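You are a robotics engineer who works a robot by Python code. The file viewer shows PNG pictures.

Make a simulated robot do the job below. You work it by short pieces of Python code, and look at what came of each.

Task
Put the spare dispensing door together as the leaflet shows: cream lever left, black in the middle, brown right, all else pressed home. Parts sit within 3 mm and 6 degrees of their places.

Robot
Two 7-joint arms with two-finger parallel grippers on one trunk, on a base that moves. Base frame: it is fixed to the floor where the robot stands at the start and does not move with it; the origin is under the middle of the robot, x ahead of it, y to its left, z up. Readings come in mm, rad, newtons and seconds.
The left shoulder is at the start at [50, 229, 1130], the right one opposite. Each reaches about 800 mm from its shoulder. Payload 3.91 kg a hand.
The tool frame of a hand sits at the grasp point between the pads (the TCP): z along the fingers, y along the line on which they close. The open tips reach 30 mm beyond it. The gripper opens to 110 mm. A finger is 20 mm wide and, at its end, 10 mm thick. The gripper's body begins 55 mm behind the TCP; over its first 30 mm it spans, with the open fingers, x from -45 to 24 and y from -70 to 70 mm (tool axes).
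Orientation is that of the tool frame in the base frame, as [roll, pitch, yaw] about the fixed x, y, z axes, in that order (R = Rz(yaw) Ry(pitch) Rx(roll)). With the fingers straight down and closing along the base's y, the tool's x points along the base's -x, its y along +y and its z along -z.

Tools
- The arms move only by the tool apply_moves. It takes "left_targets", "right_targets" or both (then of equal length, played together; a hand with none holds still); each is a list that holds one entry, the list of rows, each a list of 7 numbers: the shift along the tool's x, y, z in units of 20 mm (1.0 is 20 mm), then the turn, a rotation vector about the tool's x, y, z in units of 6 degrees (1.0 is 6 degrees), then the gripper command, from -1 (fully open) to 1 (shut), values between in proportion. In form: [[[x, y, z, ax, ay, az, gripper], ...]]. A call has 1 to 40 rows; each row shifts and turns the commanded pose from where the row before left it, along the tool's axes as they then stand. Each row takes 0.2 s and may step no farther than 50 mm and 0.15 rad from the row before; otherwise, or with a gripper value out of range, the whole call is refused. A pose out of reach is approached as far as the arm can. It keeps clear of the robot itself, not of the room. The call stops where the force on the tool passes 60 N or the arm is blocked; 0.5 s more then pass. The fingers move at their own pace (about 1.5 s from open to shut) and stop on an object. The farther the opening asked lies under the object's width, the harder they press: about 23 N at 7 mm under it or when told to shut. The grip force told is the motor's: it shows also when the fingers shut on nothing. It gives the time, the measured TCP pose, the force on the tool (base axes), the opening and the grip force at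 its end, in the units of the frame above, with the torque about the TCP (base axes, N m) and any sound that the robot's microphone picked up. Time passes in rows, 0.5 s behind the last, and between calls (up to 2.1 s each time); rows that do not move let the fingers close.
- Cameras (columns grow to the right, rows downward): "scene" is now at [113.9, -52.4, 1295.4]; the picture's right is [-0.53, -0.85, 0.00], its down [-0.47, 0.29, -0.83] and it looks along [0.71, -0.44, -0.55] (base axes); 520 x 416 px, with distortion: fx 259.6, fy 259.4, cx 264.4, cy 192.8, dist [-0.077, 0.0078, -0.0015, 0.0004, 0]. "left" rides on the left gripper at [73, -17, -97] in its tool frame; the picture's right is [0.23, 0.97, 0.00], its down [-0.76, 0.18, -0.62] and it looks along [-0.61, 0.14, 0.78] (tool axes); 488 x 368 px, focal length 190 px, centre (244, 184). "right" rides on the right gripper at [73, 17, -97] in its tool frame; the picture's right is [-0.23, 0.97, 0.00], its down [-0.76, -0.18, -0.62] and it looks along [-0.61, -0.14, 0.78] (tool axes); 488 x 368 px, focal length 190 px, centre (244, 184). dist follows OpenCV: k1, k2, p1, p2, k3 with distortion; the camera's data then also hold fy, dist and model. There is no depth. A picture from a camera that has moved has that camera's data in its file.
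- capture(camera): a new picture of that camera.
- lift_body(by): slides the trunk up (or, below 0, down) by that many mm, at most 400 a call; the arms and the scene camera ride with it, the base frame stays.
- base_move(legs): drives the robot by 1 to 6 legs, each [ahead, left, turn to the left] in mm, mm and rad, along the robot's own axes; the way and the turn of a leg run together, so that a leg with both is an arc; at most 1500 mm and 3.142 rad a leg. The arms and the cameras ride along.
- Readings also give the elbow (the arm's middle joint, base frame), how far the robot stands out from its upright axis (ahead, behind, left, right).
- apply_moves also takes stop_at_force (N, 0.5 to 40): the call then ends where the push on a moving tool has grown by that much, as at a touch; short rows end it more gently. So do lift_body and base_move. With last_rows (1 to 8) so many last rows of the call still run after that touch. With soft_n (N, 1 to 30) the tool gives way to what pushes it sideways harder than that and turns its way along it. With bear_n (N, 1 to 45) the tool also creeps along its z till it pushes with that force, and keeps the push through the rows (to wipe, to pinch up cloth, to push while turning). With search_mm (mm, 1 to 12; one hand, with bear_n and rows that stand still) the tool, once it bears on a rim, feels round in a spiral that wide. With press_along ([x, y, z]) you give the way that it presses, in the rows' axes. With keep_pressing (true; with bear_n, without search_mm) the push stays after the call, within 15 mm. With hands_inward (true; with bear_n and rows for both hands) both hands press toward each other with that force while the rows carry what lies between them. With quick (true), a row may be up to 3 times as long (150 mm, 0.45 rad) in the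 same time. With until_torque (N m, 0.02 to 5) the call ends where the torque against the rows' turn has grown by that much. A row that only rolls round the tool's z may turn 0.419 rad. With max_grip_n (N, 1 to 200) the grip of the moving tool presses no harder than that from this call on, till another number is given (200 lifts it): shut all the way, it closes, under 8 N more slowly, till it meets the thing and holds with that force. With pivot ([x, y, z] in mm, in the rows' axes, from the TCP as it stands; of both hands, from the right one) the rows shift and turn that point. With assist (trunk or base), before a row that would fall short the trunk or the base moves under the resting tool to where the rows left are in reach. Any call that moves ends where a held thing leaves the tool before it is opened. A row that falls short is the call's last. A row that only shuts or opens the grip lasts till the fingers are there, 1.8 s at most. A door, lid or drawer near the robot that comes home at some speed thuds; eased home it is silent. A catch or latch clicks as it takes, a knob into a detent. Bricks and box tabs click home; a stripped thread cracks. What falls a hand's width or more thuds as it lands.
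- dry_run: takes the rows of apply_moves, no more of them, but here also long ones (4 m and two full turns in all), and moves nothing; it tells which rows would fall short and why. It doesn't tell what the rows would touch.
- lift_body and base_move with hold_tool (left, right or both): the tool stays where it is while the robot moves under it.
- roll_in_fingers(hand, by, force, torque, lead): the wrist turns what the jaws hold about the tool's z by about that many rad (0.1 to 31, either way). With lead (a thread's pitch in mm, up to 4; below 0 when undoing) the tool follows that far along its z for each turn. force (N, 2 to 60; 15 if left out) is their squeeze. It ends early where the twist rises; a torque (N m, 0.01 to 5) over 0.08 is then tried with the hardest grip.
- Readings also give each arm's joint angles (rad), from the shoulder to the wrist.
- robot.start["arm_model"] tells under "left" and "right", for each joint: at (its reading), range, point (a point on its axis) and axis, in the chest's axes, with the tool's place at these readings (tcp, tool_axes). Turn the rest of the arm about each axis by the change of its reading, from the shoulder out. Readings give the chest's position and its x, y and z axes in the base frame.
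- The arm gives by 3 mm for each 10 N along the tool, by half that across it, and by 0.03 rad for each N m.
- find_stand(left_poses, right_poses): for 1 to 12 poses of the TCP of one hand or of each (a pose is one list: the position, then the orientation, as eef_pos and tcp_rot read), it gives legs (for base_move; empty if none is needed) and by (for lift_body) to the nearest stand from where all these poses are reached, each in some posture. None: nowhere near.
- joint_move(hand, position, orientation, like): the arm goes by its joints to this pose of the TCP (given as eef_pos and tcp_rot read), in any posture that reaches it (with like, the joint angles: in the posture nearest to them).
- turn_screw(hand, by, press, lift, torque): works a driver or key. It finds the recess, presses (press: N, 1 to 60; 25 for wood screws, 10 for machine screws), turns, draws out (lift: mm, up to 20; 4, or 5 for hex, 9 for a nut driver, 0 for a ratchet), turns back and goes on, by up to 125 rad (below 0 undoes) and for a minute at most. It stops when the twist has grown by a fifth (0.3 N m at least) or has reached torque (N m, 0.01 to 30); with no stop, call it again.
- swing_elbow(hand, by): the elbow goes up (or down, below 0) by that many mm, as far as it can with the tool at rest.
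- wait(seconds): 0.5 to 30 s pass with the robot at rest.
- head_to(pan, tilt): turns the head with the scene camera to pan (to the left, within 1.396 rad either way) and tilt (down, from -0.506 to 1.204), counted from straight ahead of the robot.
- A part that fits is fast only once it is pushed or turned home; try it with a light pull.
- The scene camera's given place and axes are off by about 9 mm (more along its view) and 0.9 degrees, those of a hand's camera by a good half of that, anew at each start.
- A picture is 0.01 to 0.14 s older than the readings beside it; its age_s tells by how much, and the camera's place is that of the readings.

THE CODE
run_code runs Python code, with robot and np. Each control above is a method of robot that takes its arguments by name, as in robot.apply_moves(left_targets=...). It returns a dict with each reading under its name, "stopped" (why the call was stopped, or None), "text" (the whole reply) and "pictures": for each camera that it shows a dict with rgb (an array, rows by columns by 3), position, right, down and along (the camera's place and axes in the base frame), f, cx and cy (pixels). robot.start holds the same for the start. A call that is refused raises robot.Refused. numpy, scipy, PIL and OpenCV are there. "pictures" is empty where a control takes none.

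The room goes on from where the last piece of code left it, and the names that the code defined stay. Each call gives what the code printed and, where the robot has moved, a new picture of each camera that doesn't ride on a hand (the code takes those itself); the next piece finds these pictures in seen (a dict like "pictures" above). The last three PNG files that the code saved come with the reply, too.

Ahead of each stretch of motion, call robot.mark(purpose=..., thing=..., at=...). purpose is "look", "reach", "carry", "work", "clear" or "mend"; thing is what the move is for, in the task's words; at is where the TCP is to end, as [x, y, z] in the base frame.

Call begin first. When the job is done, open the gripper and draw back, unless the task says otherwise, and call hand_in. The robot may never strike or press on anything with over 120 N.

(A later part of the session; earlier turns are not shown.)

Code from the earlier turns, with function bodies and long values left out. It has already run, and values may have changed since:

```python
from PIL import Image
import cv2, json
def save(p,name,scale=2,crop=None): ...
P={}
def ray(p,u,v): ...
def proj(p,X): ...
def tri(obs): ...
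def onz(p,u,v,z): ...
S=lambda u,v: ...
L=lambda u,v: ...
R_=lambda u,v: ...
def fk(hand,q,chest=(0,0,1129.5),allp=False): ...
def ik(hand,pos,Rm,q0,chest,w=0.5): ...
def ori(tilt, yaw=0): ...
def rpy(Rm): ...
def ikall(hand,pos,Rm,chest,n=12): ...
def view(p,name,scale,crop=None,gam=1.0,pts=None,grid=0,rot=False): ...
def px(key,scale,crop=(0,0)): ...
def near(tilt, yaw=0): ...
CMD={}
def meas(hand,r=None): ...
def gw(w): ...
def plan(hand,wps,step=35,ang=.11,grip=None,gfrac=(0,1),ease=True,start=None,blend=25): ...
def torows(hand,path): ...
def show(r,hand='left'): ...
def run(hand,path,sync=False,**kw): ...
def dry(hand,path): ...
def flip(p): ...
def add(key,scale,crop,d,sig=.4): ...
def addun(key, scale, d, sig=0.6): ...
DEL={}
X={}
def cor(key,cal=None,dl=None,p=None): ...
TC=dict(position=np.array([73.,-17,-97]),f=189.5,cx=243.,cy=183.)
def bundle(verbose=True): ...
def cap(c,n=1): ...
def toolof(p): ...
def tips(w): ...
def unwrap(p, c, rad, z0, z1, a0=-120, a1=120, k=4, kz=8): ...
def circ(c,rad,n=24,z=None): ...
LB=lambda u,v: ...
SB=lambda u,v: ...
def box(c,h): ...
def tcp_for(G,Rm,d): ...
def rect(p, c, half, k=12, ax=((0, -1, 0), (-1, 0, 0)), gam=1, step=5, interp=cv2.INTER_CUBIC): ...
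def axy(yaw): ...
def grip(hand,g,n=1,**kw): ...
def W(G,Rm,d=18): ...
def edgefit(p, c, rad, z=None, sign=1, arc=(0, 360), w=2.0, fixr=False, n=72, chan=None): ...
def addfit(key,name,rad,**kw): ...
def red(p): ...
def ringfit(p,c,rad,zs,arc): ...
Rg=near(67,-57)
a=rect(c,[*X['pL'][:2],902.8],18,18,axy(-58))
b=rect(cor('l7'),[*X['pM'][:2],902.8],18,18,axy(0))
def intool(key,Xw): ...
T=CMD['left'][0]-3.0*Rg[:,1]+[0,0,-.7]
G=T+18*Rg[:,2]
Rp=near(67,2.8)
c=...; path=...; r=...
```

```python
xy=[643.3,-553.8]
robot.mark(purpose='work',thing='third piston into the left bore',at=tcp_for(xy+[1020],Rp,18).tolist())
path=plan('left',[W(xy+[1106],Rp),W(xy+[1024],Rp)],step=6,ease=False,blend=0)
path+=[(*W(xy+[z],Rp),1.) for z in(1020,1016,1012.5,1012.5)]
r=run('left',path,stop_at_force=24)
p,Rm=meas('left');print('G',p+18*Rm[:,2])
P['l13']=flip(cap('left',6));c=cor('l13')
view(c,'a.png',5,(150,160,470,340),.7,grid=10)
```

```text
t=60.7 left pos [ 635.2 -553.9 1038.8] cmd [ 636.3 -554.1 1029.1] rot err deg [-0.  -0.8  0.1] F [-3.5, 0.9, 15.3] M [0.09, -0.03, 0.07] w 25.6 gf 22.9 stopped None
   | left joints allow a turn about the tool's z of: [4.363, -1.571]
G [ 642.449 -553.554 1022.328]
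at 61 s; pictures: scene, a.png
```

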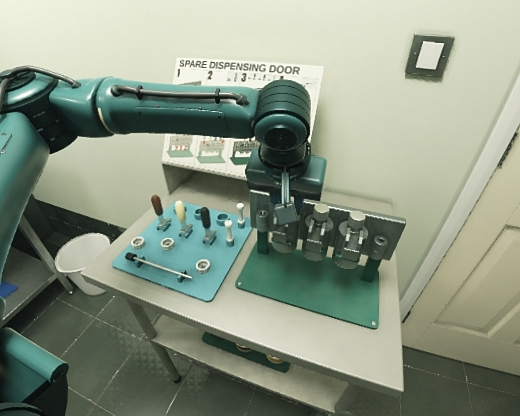

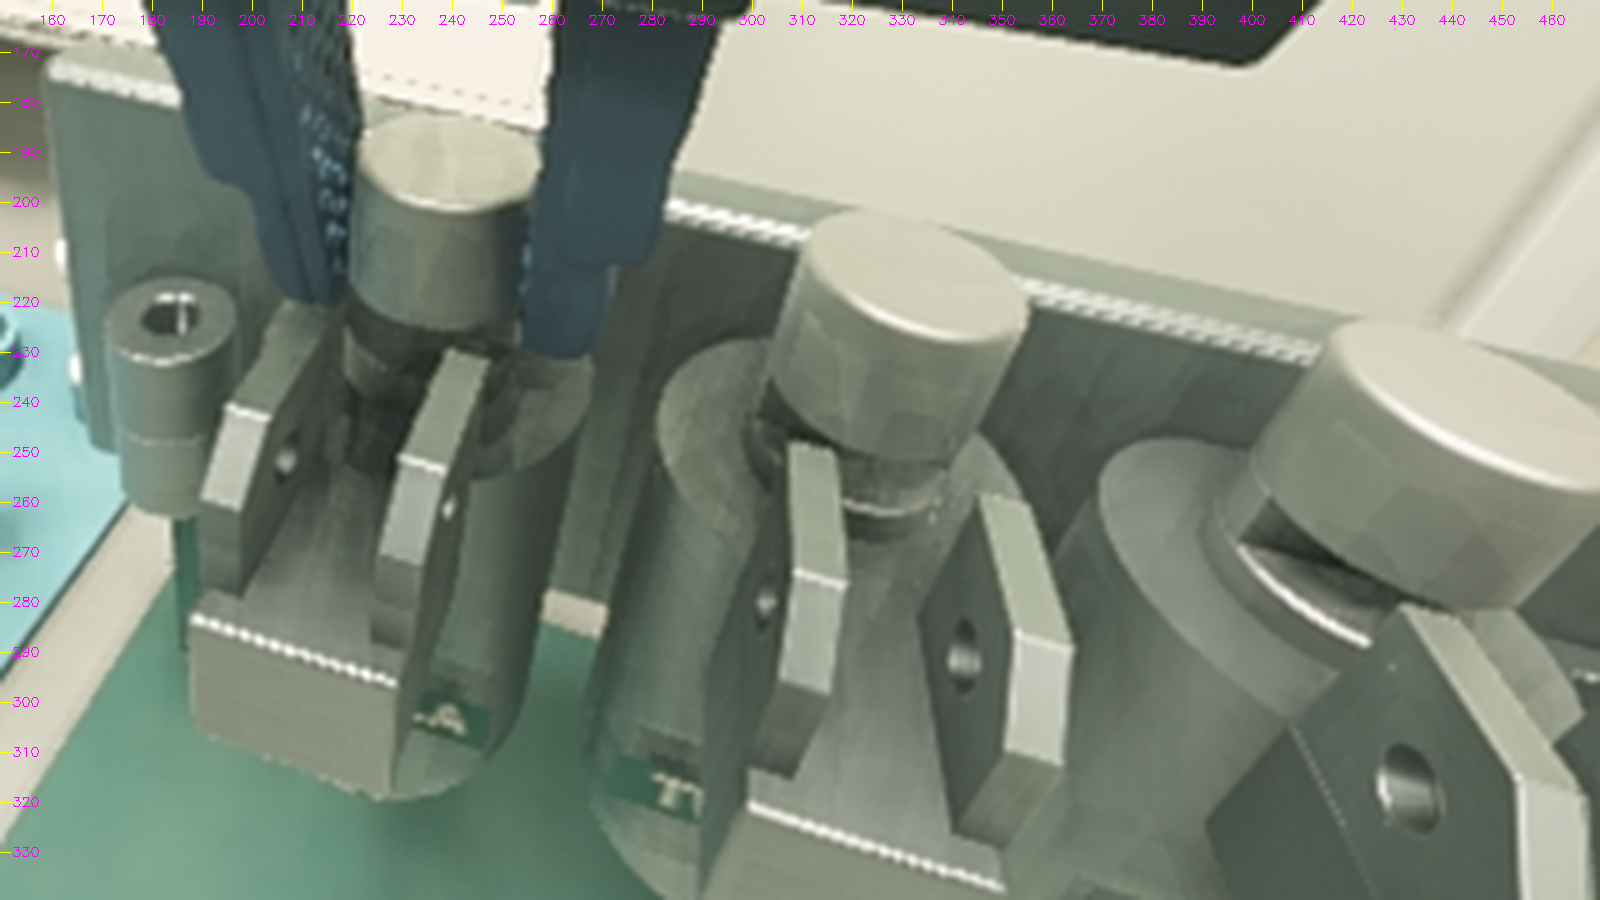

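```python
add('l13',5,(150,160),dict(hL=(171,318),tL=(450,162),tM=(913,275),fLl=(188,618),fLr=(400,684),fMl=(746,803),fMr=(1005,888),eL1=(287,459),eR1o=(1409,789),eM2i=(964,657)),.45)
add('l12',5,(140,170),dict(hL=(250,579),tM=(795,664),tR=(1179,787),hR=(1335,944),fLl=(277,941)),.5)
addfit('l12','bL',12.9,arc=(-110,125),fixr=True)
bundle(['bL','tM','tR','hL','hR','fLl','fLr','fMl','fMr','eL1'])
c=cor('l13');print(DEL['l13'],DEL['l12'])
ims=[]
for n in('bM','bR'):
    a=rect(c,[*X[n][:2],1003.2],18,18,axy(-.3),.6);cv2.circle(a,(324,324),225,(255,0,0),1);ims.append(a)
Image.fromarray(np.hstack(ims)).save('a.png')
o,d=ray(c,150+450/5-.4,160+162/5-.4);t=np.dot(X['bL'][:2]-o[:2],d[:2])/np.dot(d[:2],d[:2]);print('left top',o+t*d)
# lever side views
a=rect(cor('l4'),[685,-351.3-7,840],(36,30),12,((1,0,0),(0,0,-1)),.8);b=rect(cor('l4'),[685,-281.6-7,840],(36,30),12,((1,0,0),(0,0,-1)),.8)
Image.fromarray(np.hstack([a,b])).save('b.png')
a=rect(cor('l4'),[679,-281.6,880],(30,62),8,((1,0,0),(0,0,-1)),.8,10);b=rect(cor('l4'),[679,-351.3,880],(30,62),8,((1,0,0),(0,0,-1)),.8,10)
Image.fromarray(np.hstack([a,b])).save('c.png')
```

```text
l12 bL [ 644.5 -554.7  997.9] 12.9 0.11
s [ 6.2 -3.9 -9. ] [ 0.04  0.17 -0.52] sd [1.8 1.7 1.2] [0.18 0.17 0.13]
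l [ 3.1 -1.6  5.4] [-0.06  0.11 -0.34] sd [0.3 0.3 0.5] [0.1  0.08 0.07]
r [-1.3  1.2 -4.8] [ 0.52 -0.04 -0.26] sd [2.1 2.2 1.9] [0.23 0.18 0.18]
bL [ 644.3 -553.1  998.2] [0.5 0.4 0.6] [('s1', 0.1), ('l5', 0.2), ('l1f', 0.1), ('r5', 1.0), ('l6', 0.1), ('l8', 0.2), ('l9', 0.0), ('l12', 0.1)]
eL1 [ 610.1 -545.4 1008.3] [0.6 0.6 0.9] [('l5', 0.4), ('l8', 0.1), ('l13', 0.1)]
fLl [ 595.2 -540.7  997.6] [0.6 0.6 1. ] [('l5', 0.5), ('l1f', 0.6), ('l8', 0.9), ('l13', 0.3), ('l12', 0.5)]
fLr [ 594.9 -565.2  998.5] [0.6 0.5 1. ] [('l5', 0.0), ('l1f', 0.5), ('l8', 0.3), ('l13', 0.1)]
fMl [ 594.6 -600.8  998.3] [0.5 0.4 0.7] [('l5', 0.6), ('l1f', 0.1), ('l6', 0.1), ('l9', 0.4), ('l13', 0.1)]
fMr [ 594.8 -624.7  998. ] [0.5 0.4 0.6] [('l5', 0.3), ('l1f', 0.7), ('l6', 0.3), ('l9', 0.4), ('l13', 0.3)]
hL [ 656.8 -501.6  978.5] [0.5 0.5 0.6] [('l1f', 0.3), ('s1', 0.5), ('s0', 0.6), ('l5', 0.4), ('l8', 0.2), ('s7', 0.2), ('l10', 0.4), ('l13', 0.1), ('l12', 0.4)]
hR [ 656.2 -725.   978.6] [0.7 0.5 0.7] [('l1f', 0.2), ('s1', 0.5), ('l5', 0.2), ('l6', 0.8), ('l9', 0.0), ('l8', 0.7), ('s7', 0.2), ('l12', 0.5)]
tM [ 643.9 -613.4 1030.9] [0.7 0.4 0.6] [('l9', 0.5), ('l10', 0.6), ('l13', 0.2), ('l12', 0.2)]
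tR [ 643.7 -673.4 1030.7] [0.7 0.5 0.7] [('l9', 0.0), ('l8', 0.3), ('s7', 0.3), ('l10', 0.2), ('l12', 0.3)]
[-0.163  0.236 -0.014  0.001  0.    -0.   ] [-0.063  1.206  0.27   0.002  0.001  0.   ]
left top [ 644.409 -553.481 1031.889]
at 61 s; pictures: a.png, b.png, c.png
```

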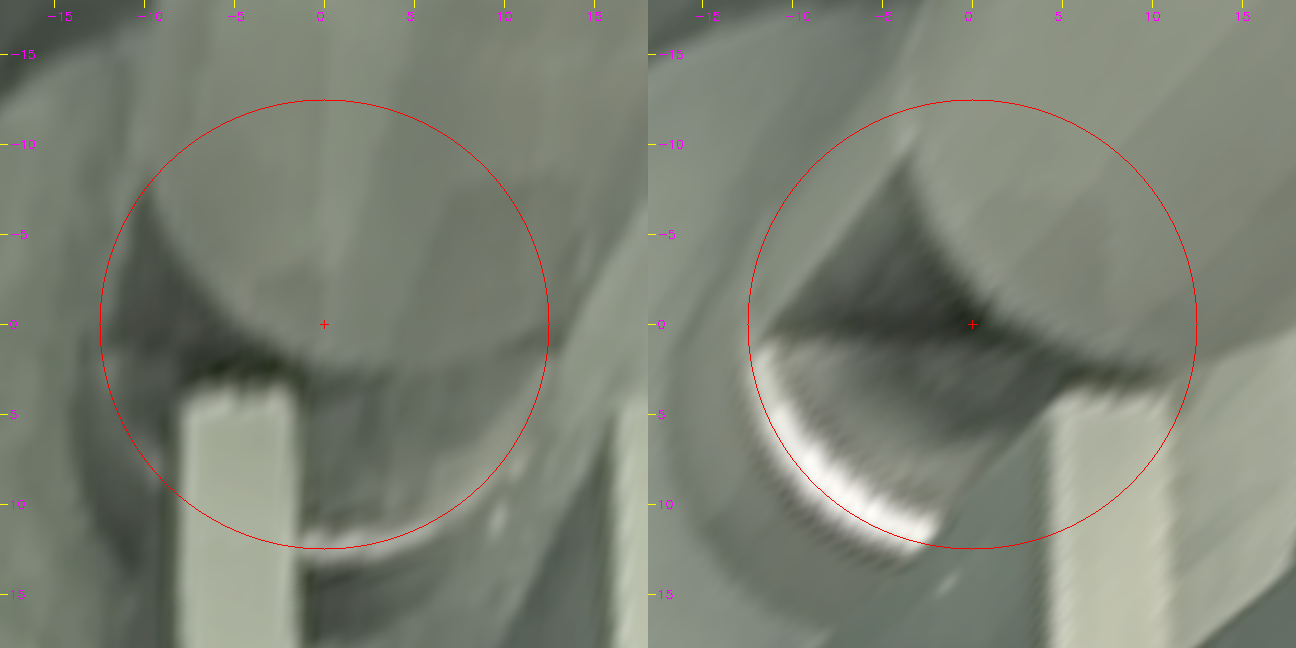

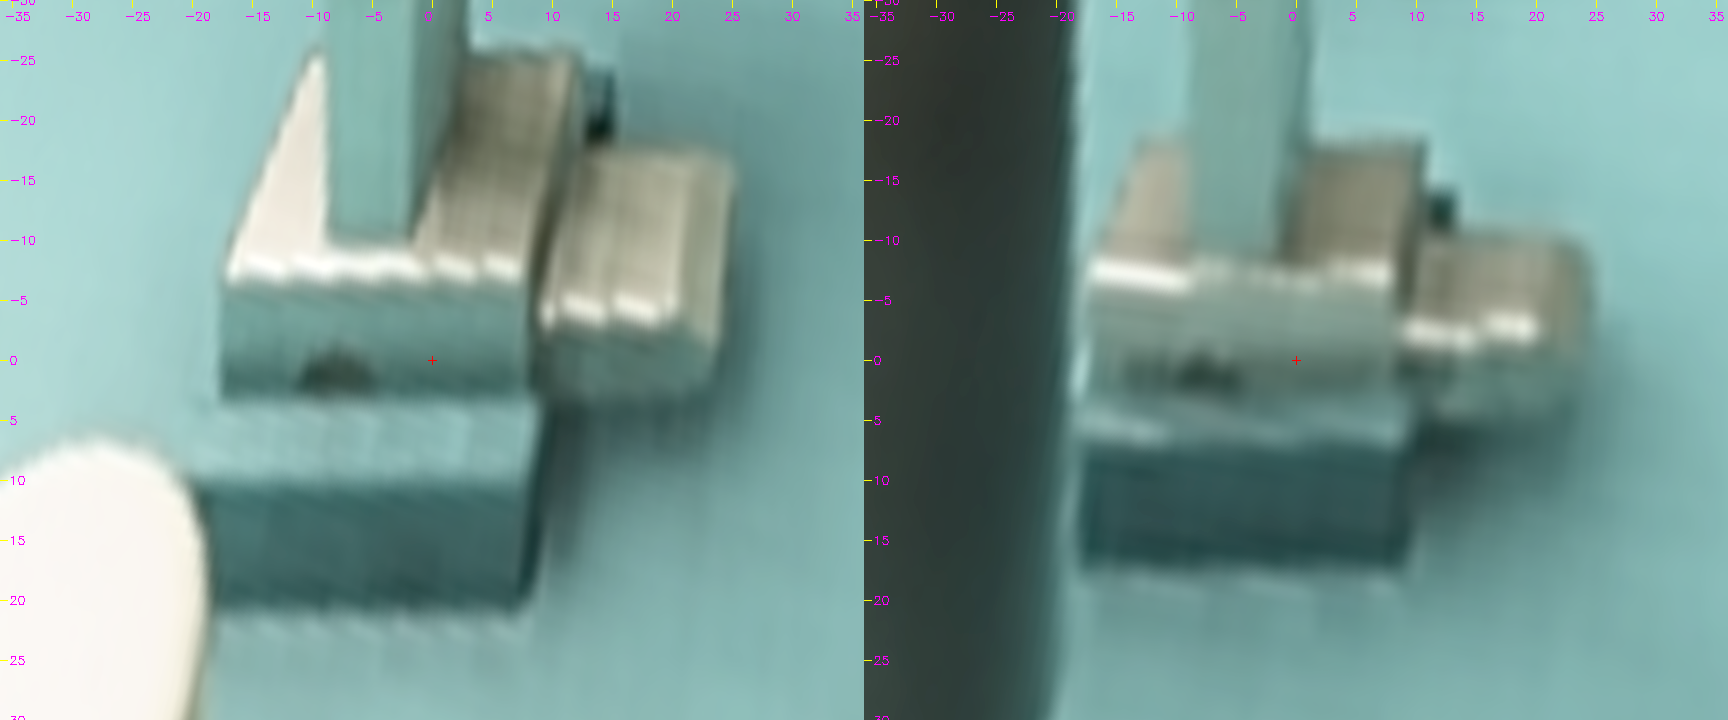

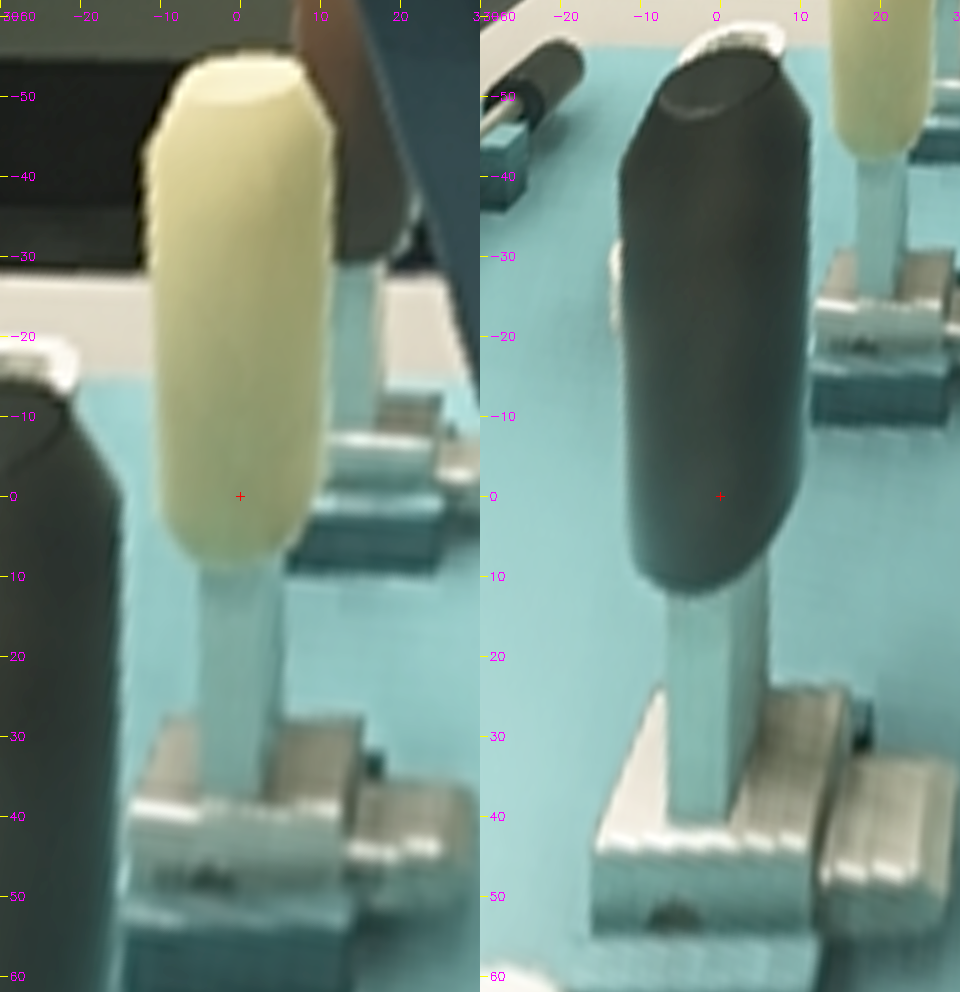

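```python
robot.mark(purpose='clear',thing='third piston',at=tcp_for(xy+[1022],Rp,18).tolist())
T0=W(xy+[1022],Rp)
r=run('left',[(T0[0],T0[1],1.),(T0[0],T0[1],gw(42))])
Rl=near(70,0)
def WL(A,Rm=None):  # A: point on the handle's axis, 14.5 mm under its top
    Rm=Rl if Rm is None else Rm
    return (np.array(A,float)-4*Rm[:,2],Rm)
A=np.array([678.9,-212.2,917])
robot.mark(purpose='reach',thing='brown lever',at=WL(A)[0].tolist())
path=plan('left',[W(xy+[1065],Rp),WL([660,-420,1075]),WL([677,-230,1015]),WL(A+[0,0,62]),WL(A)],step=34,grip=gw(46),gfrac=(.2,.5),blend=18)
r=run('left',path);print(r['left_joint angles'])
P['l14']=flip(cap('left',6));c=cor('l14');print(toolof(P['l14'])[0])
view(c,'a.png',5,(140,130,440,368),.8,pts=proj(c,np.vstack([circ(X[n],7) for n in('brown','cream')])),grid=10)
P['s14']=cap('scene',4);view(cor('s14'),'b.png',8,(245,175,415,285),.7)
```

```text
t=61.4 left pos [ 636.7 -554.1 1038.9] cmd [ 636.3 -554.1 1038.6] rot err deg [-0.2 -0.1  0.1] F [-0.4, 0.0, 0.0] M [-0.03, 0.01, 0.0] w 41.6 gf 0.0 stopped None
   | left joints allow a turn about the tool's z of: [4.363, -1.571]
t=65.2 left pos [ 678.9 -211.6  919.5] cmd [ 677.5 -212.2  920.8] rot err deg [ 0.1  0.1 -0.2] F [0.0, -0.9, -0.6] M [0.01, -0.01, 0.0] w 45.5 gf 0.0 stopped None
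   | left joints allow a turn about the tool's z of: [3.316, -2.618]
[1.632, 1.272, -1.752, 1.6, 1.463, -1.119, 0.356]
[ 679.819 -212.645  919.086]
at 65 s; pictures: scene, a.png, b.png
```

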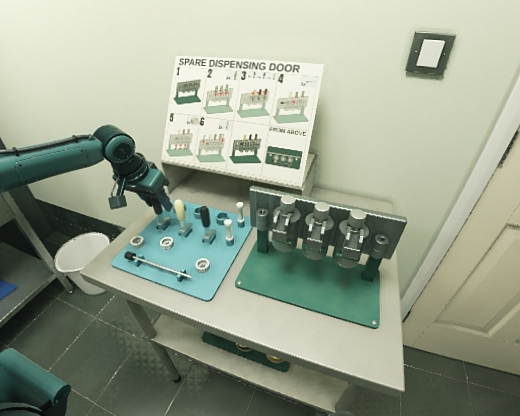

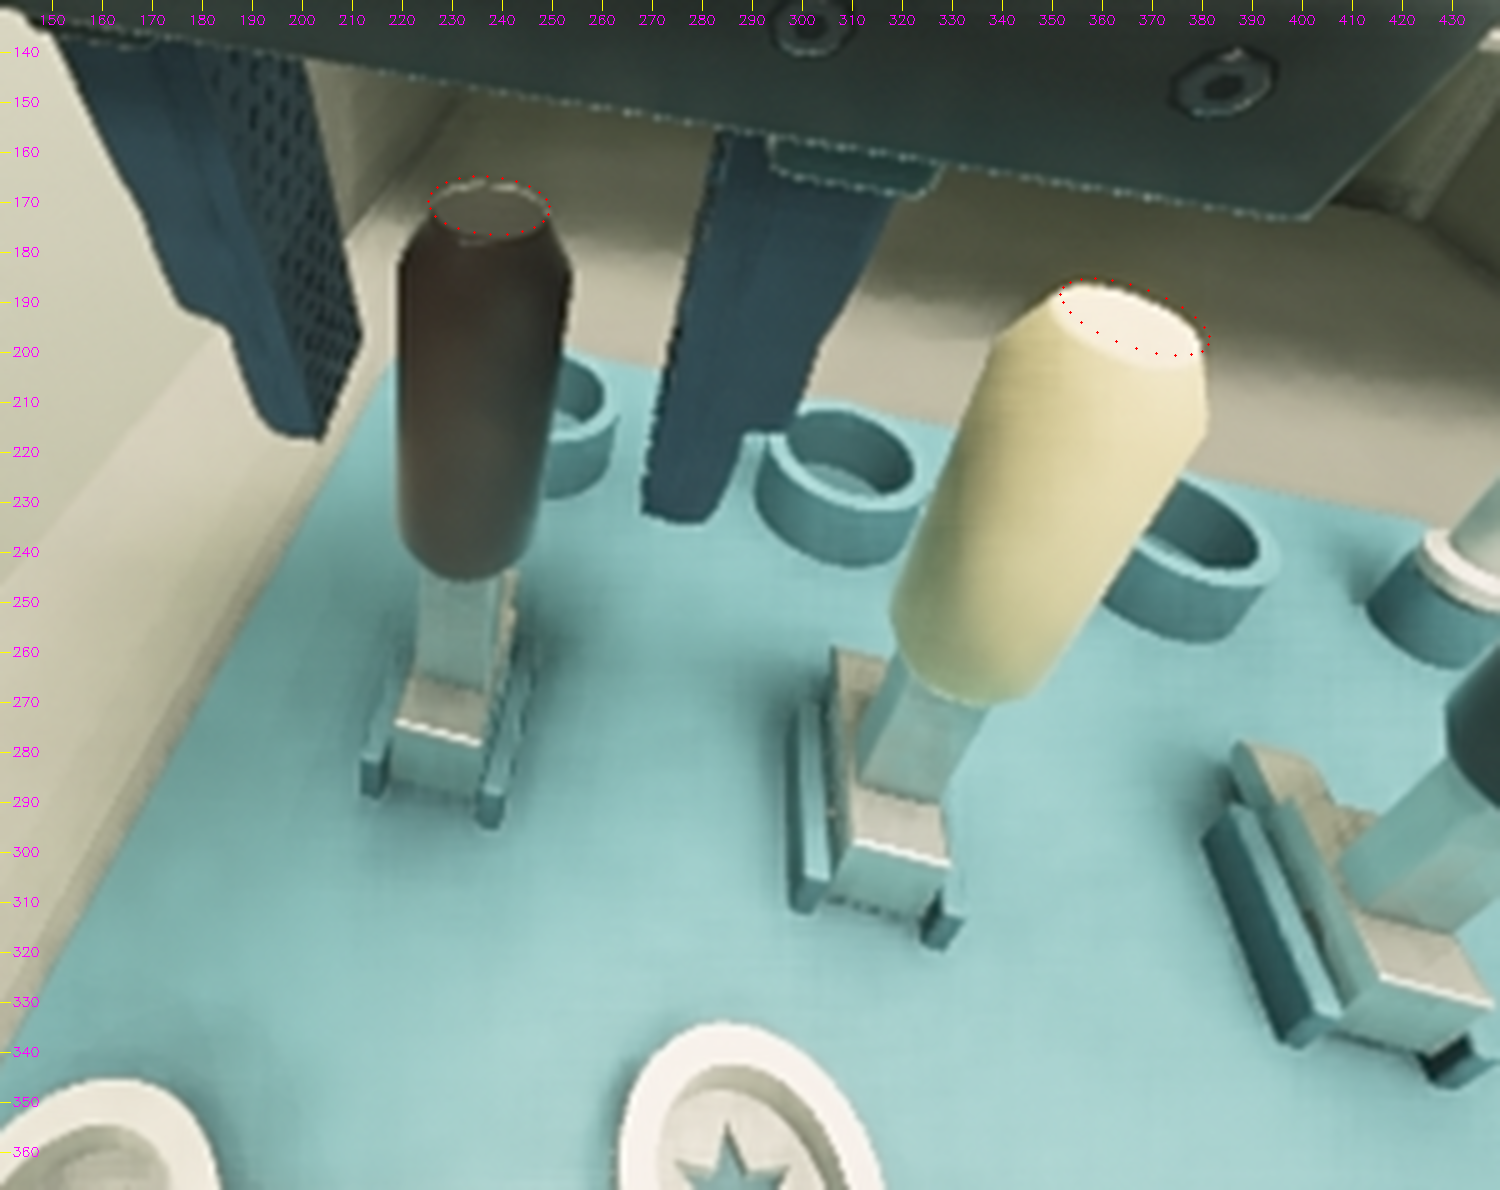

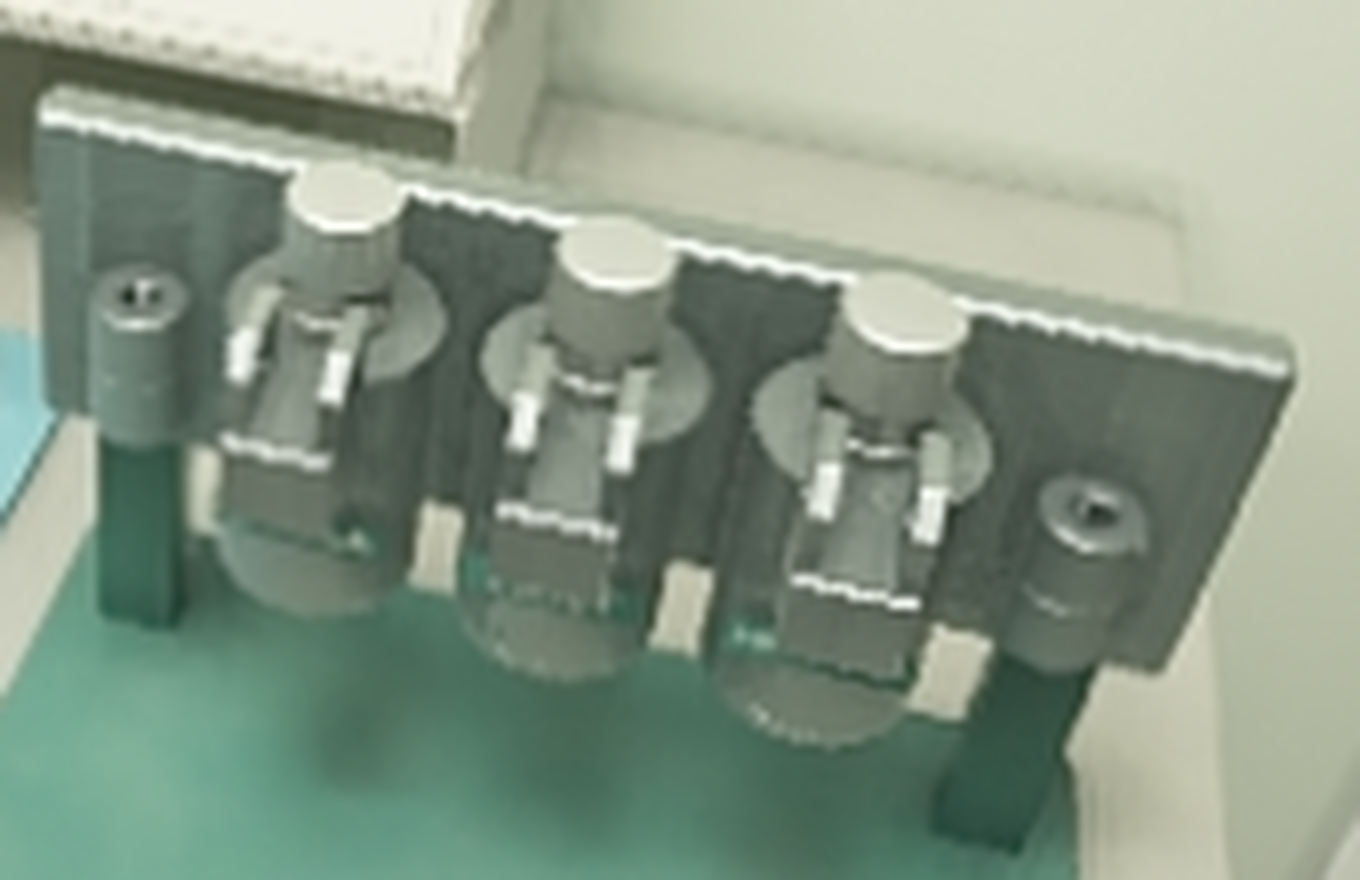

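```python
add('l14',5,(140,130),dict(brown=(489,213),cream=(1124,325),heelCl=(851,839),heelCr=(951,864),heelKl=(1380,976),heelKr=(1494,1003),heelBl=(395,721),heelBr=(482,744)),.4)
add('l3',7,(10,260),dict(heelBl=(362,601),heelBr=(455,638)),.4)
add('l4',12,(100,255),dict(heelKl=(215,343),heelKr=(140,552)),.5)
add('s14',8,(245,175),dict(tL=(344,197),tM=(617,252),tR=(906,312),hL=(138,296),hR=(1093,511)),.5)
bundle(['brown','cream','black','heelBl','heelBr','heelKl','heelKr','tL','tM','tR'])
print(intool('l14',[X['brown'],(X['heelBl']+X['heelBr'])/2]))
c=cor('l14')
a=rect(c,[680,-211.8,847.5],(20,35),12,axy(0),.8);b=rect(cor('l3'),[680,-211.8,847.5],(20,35),12,axy(0),.8);d=rect(cor('l6'),[612,-672.8,1018.5],(20,35),12,axy(0),.8)
Image.fromarray(np.hstack([a,b,d])).save('a.png')
```

```text
s [ 6.4 -3.8 -9. ] [ 0.05  0.18 -0.53] sd [1.6 1.7 1.2] [0.18 0.16 0.12]
l [ 3.1 -1.6  5.2] [-0.07  0.12 -0.36] sd [0.3 0.3 0.5] [0.1  0.07 0.07]
r [-1.2  1.2 -4.9] [ 0.52 -0.04 -0.27] sd [2.1 2.2 1.9] [0.23 0.18 0.18]
black [ 679.  -351.4  931.9] [0.4 0.4 0.5] [('l3', 0.1), ('l1f', 1.0), ('s1', 0.3), ('l4', 0.2), ('l5', 0.8), ('l11', 0.7), ('l10', 1.0)]
brown [ 678.9 -211.9  932.2] [0.4 0.4 0.5] [('l3', 0.2), ('l1f', 0.7), ('s1', 0.2), ('l11', 0.1), ('l10', 0.5), ('l14', 0.2)]
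cream [ 678.7 -281.5  932.3] [0.4 0.3 0.5] [('l3', 0.0), ('l1f', 0.4), ('s1', 0.4), ('l4', 0.5), ('l7', 0.2), ('l11', 0.4), ('l10', 0.2), ('l14', 0.2)]
heelBl [ 667.8 -205.4  846.8] [0.6 0.6 1. ] [('l14', 0.0), ('l3', 0.0)]
heelBr [ 667.5 -219.3  847. ] [0.6 0.5 0.9] [('l14', 0.0), ('l3', 0.0)]
heelKl [ 667.7 -344.5  846.1] [0.5 0.5 0.6] [('l14', 0.1), ('l4', 0.2)]
heelKr [ 667.7 -358.2  846.4] [0.5 0.5 0.6] [('l14', 0.1), ('l4', 0.1)]
tL [ 633.6 -555.9 1038.5] [8.8 2.  5.5] [('l13', 0.0), ('s14', 0.1)]
tM [ 643.8 -613.4 1031. ] [0.7 0.4 0.6] [('l9', 0.5), ('l10', 0.6), ('l13', 0.2), ('l12', 0.3), ('s14', 0.1)]
tR [ 643.7 -673.4 1030.8] [0.7 0.5 0.7] [('l9', 0.1), ('l8', 0.3), ('s7', 0.2), ('l10', 0.2), ('l12', 0.3), ('s14', 0.2)]
[[ -3.2     0.841 -11.78 ]
 [ 36.491   0.046  64.587]]
at 65 s; pictures: a.png
```

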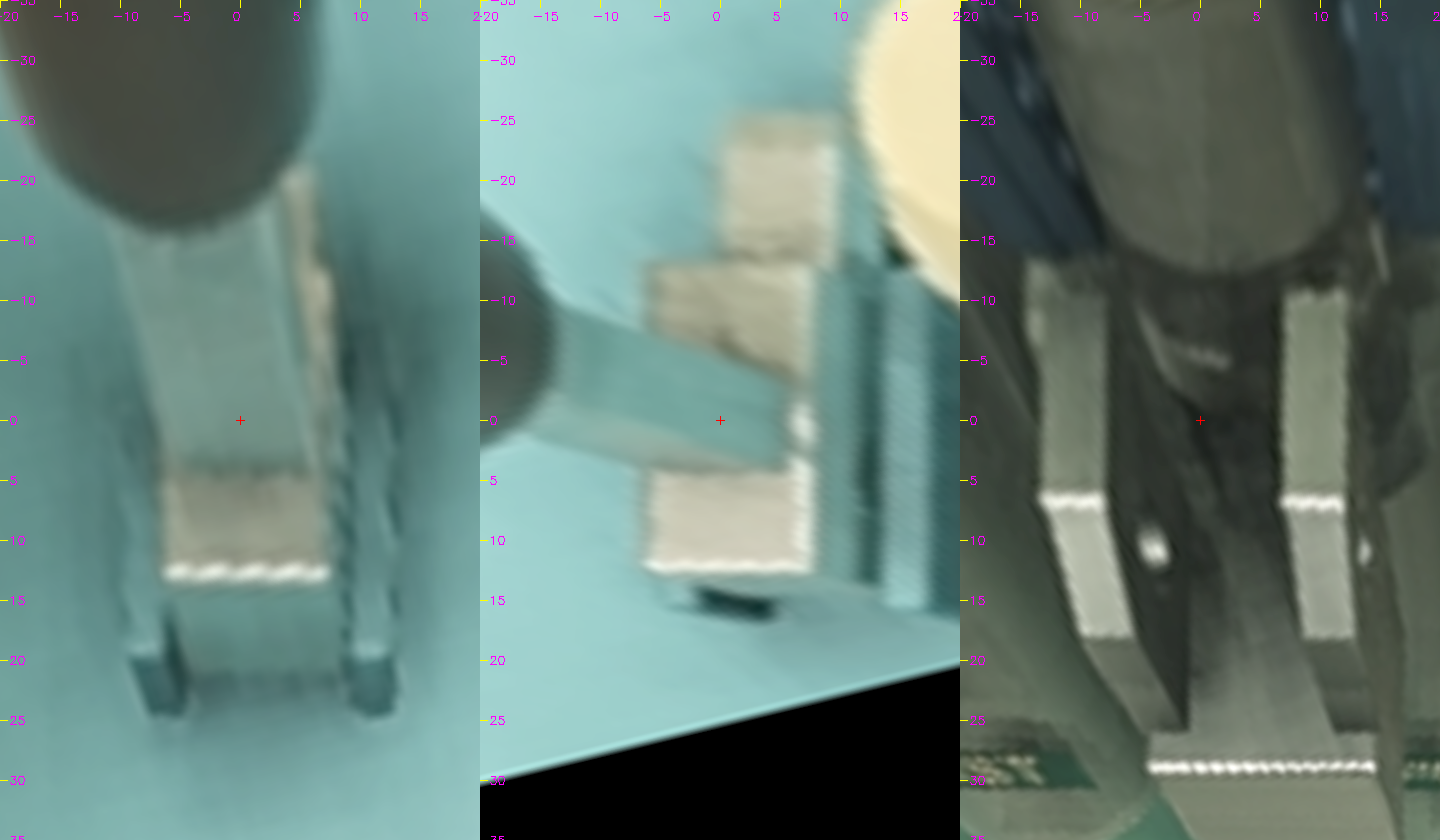

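```python
T=CMD['left'][0]+[-1,0.7,0]
r=run('left',[(T,Rl,gw(38)),(T,Rl,1.)])
A=T+4*Rl[:,2]
Rd=near(70,-.3);Ad=np.array([566,-673.2,1090])
robot.mark(purpose='carry',thing='brown lever',at=WL(Ad,Rd)[0].tolist())
if 18<r['left_gripper_width']<26:
    path=plan('left',[WL(A+[0,0,45]),WL([615,-250,1030]),WL([555,-420,1090],Rd),WL([545,-640,1092],Rd),WL([550,-673,1091],Rd),WL(Ad,Rd)],step=30,blend=16)
    r=run('left',path);print(r['left_joint angles'])
    P['l15']=flip(cap('left',6));c=cor('l15');print(toolof(P['l15'])[0],CMD['left'][0])
    P['s15']=cap('scene',4);P['r15']=flip(cap('right',4))
    view(c,'a.png',7,(150,155,330,310),.7,grid=10)
    view(cor('s15'),'b.png',8,(310,170,430,290),.7,grid=10)
    view(cor('r15'),'c.png',9,(0,190,140,290),.7,grid=10)
```

```text
t=66.1 left pos [ 676.8 -212.   919.7] cmd [ 676.5 -211.5  920.8] rot err deg [ 0.3  0.  -0.3] F [0.6, -0.6, 0.5] M [0.06, -0.03, 0.02] w 21.2 gf 23.1 stopped None
   | left joints allow a turn about the tool's z of: [3.316, -2.618]
t=71.2 left pos [ 565.2 -672.8 1093.7] cmd [ 564.6 -673.2 1093.8] rot err deg [0.2 0.  0. ] F [-0.8, -0.7, -1.8] M [-0.01, 0.04, -0.01] w 21.2 gf 23.5 stopped None
   | left joints allow a turn about the tool's z of: [4.538, -1.396]
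[2.016, 0.239, -1.564, 1.841, 1.669, -1.576, 1.597]
[ 565.232 -672.559 1093.699] [ 564.632 -673.193 1093.759]
at 71 s; pictures: scene, a.png, b.png, c.png
```

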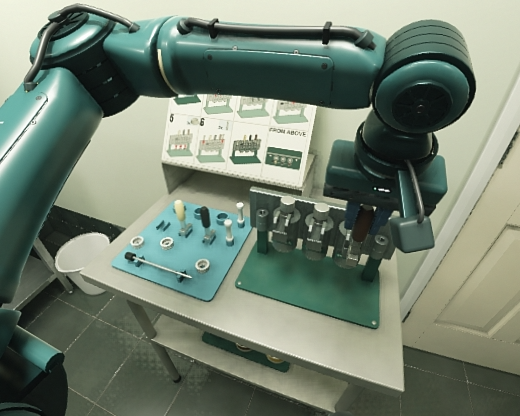

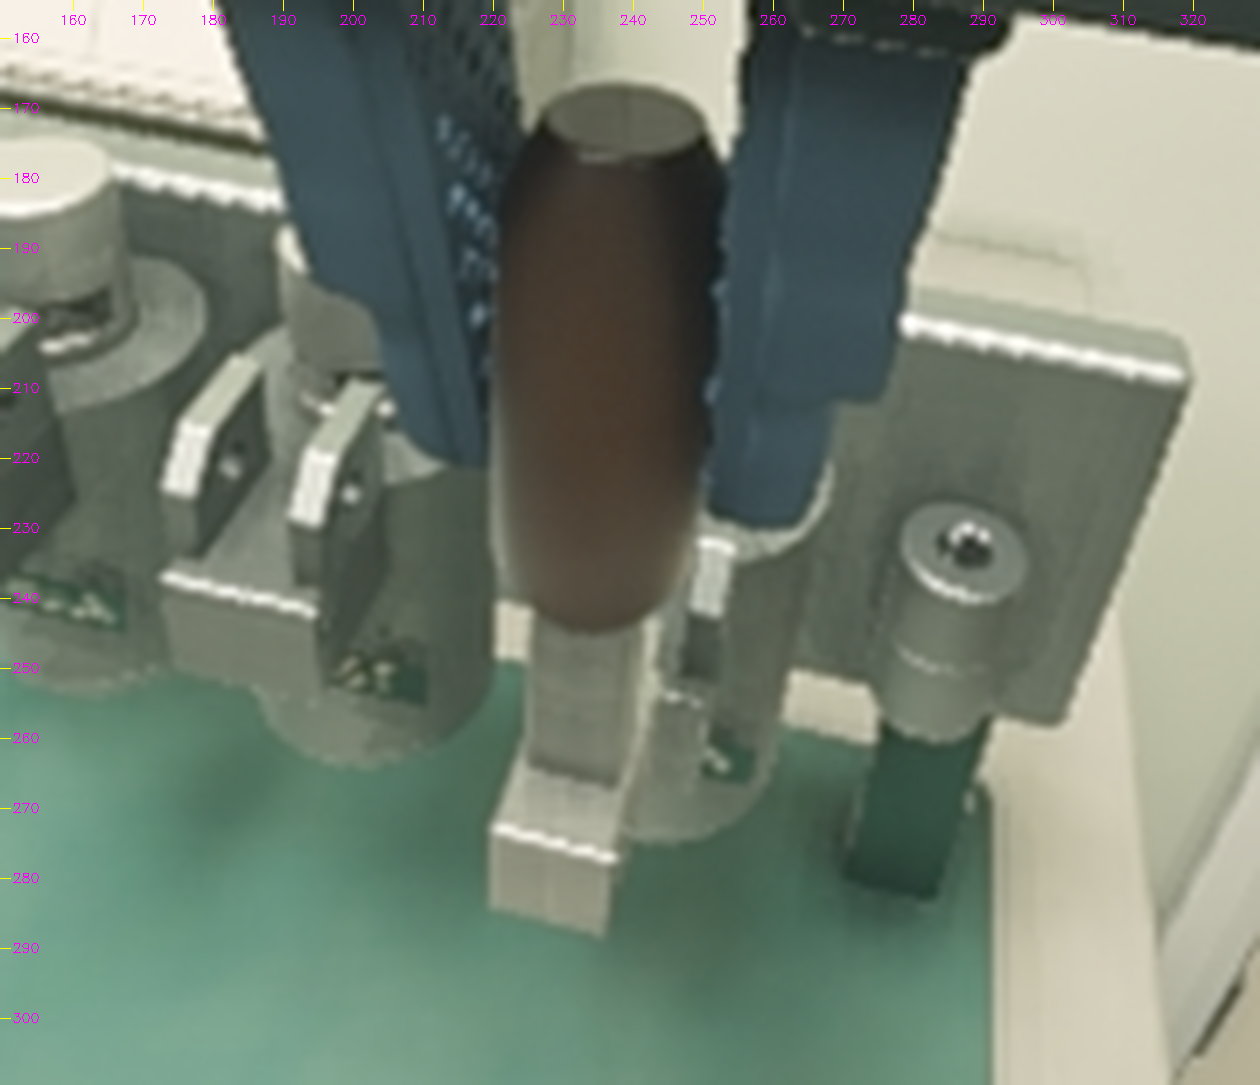

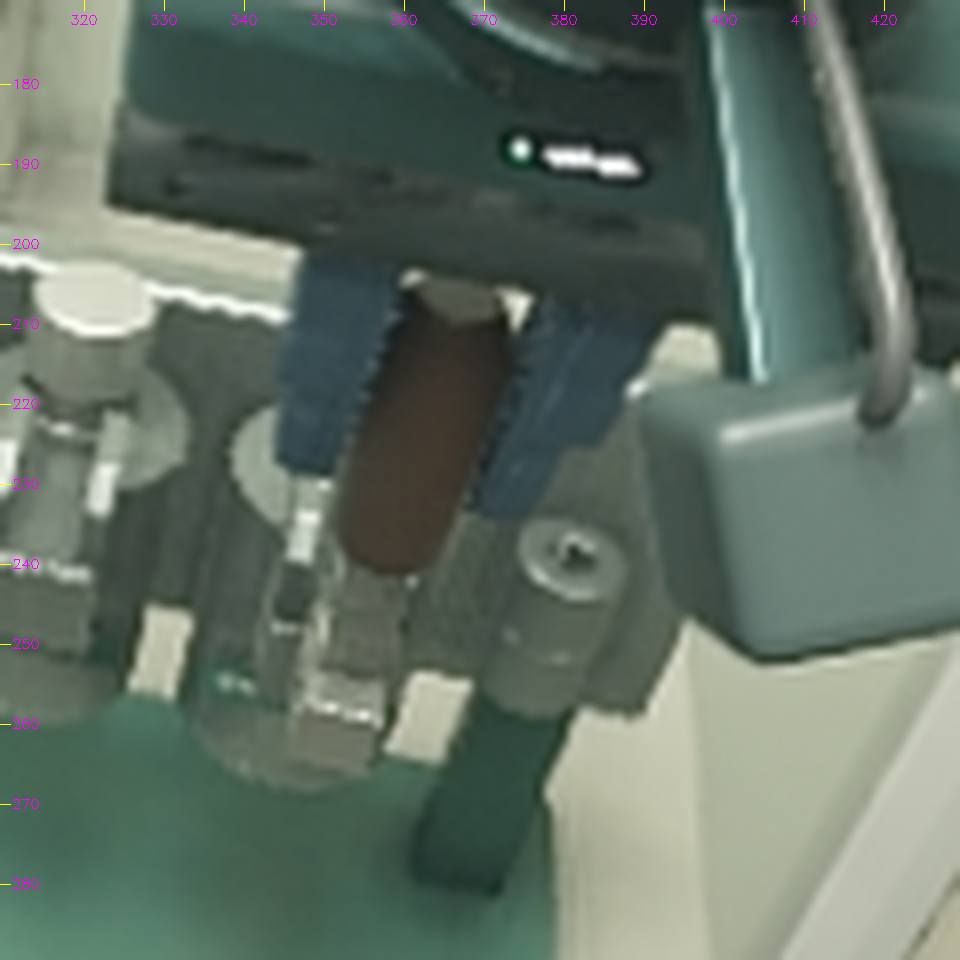

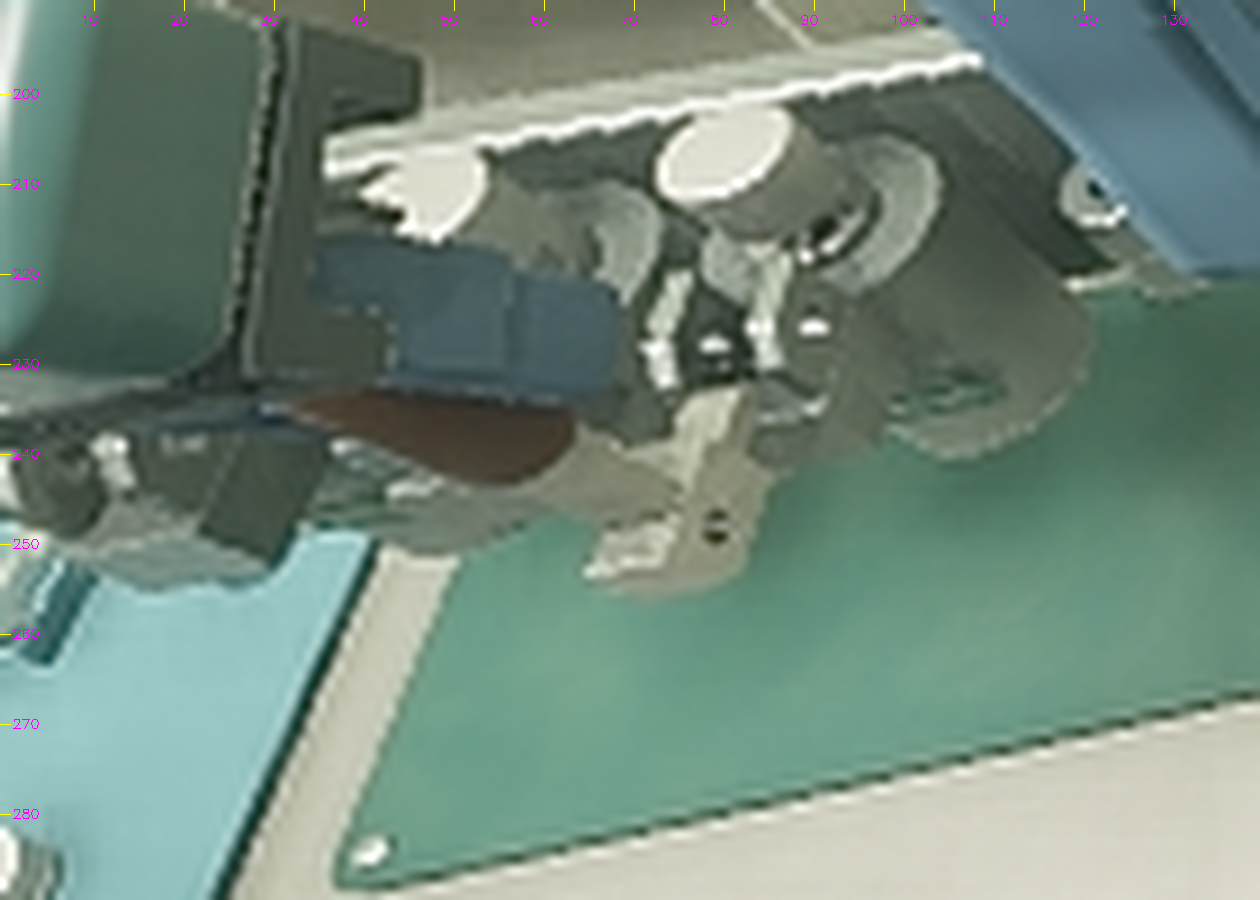

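```python
add('l15',7,(150,155),dict(fMl=(162,576),fMr=(319,612),hR=(964,549),fRr=(704,703),eM1=(231,467),eM2=(351,493)),.4)
bundle([])
c=cor('l15');print(DEL['l15'])
dz=cor('l14')['position'][2]-846.8
zh=c['position'][2]-dz
hl=onz(c,150+493/7-.43,155+826/7-.43,zh);hr=onz(c,150+619/7-.43,155+858/7-.43,zh);print('heel',hl,hr,(hl+hr)/2)
print('floor R',(X['fRl']+X['fRr'])/2,'M',(X['fMl']+X['fMr'])/2,'L',(X['fLl']+X['fLr'])/2)
a=rect(c,[590,-672.6,zh],(25,42),10,axy(-.3),.7);b=rect(c,[590,-672.6,1018.3],(25,42),10,axy(-.3),.7);d=rect(c,[590,-612.8,1018.3],(25,42),10,axy(-.3),.7)
Image.fromarray(np.hstack([a,b,d])).save('a.png')
```

```text
s [ 6.3 -3.6 -9. ] [ 0.06  0.18 -0.52] sd [1.6 1.7 1.2] [0.18 0.16 0.12]
l [ 3.1 -1.6  5.2] [-0.05  0.12 -0.35] sd [0.3 0.3 0.5] [0.09 0.07 0.07]
r [-1.1  1.3 -4.8] [ 0.52 -0.04 -0.27] sd [2.1 2.2 1.9] [0.23 0.18 0.18]
[ 0.195  0.189  0.183  0.001 -0.001 -0.   ]
heel [ 554.662 -665.717 1020.718] [ 554.653 -680.182 1020.718] [ 554.657 -672.949 1020.718]
floor R [ 594.346 -672.57   997.828] M [ 594.641 -612.851  997.983] L [ 594.986 -552.945  997.836]
at 71 s; pictures: a.png
```

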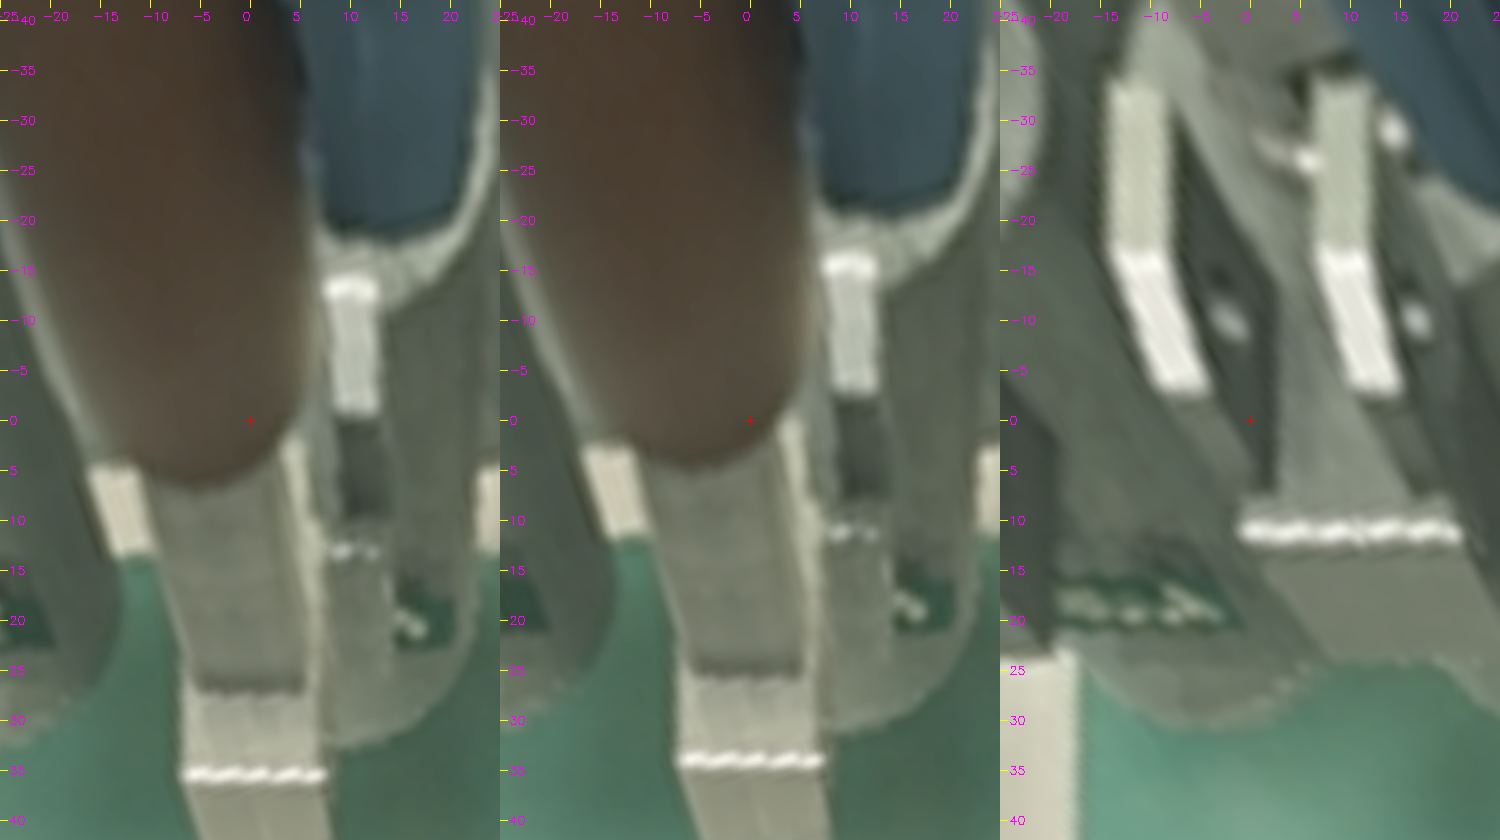

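```python
robot.mark(purpose='work',thing='brown lever into the right piston slot',at=WL(Ad+[46,0.2,-2],Rd)[0].tolist())
path=plan('left',[WL(Ad+[5,.45,-2],Rd),WL(Ad+[32,.3,-2],Rd)],step=4,ease=False,blend=0)
r=run('left',path,stop_at_force=3)
P['l16']=flip(cap('left',6));c=cor('l16');print(toolof(P['l16'])[0],CMD['left'][0])
P['r16']=flip(cap('right',4))
view(c,'a.png',7,(150,155,330,310),.7,grid=10)
view(cor('r16'),'c.png',12,(40,195,130,270),.7,grid=10)
```

```text
t=73.4 left pos [ 596.9 -672.5 1092.3] cmd [ 596.6 -672.9 1091.8] rot err deg [ 0.1  0.3 -0. ] F [-2.2, -0.6, -0.8] M [0.02, 0.15, 0.02] w 21.2 gf 22.9 stopped None
   | left joints allow a turn about the tool's z of: [4.363, -2.094]
[ 598.816 -671.934 1092.413] [ 596.632 -672.893 1091.759]
at 73 s; pictures: scene, a.png, c.png
```

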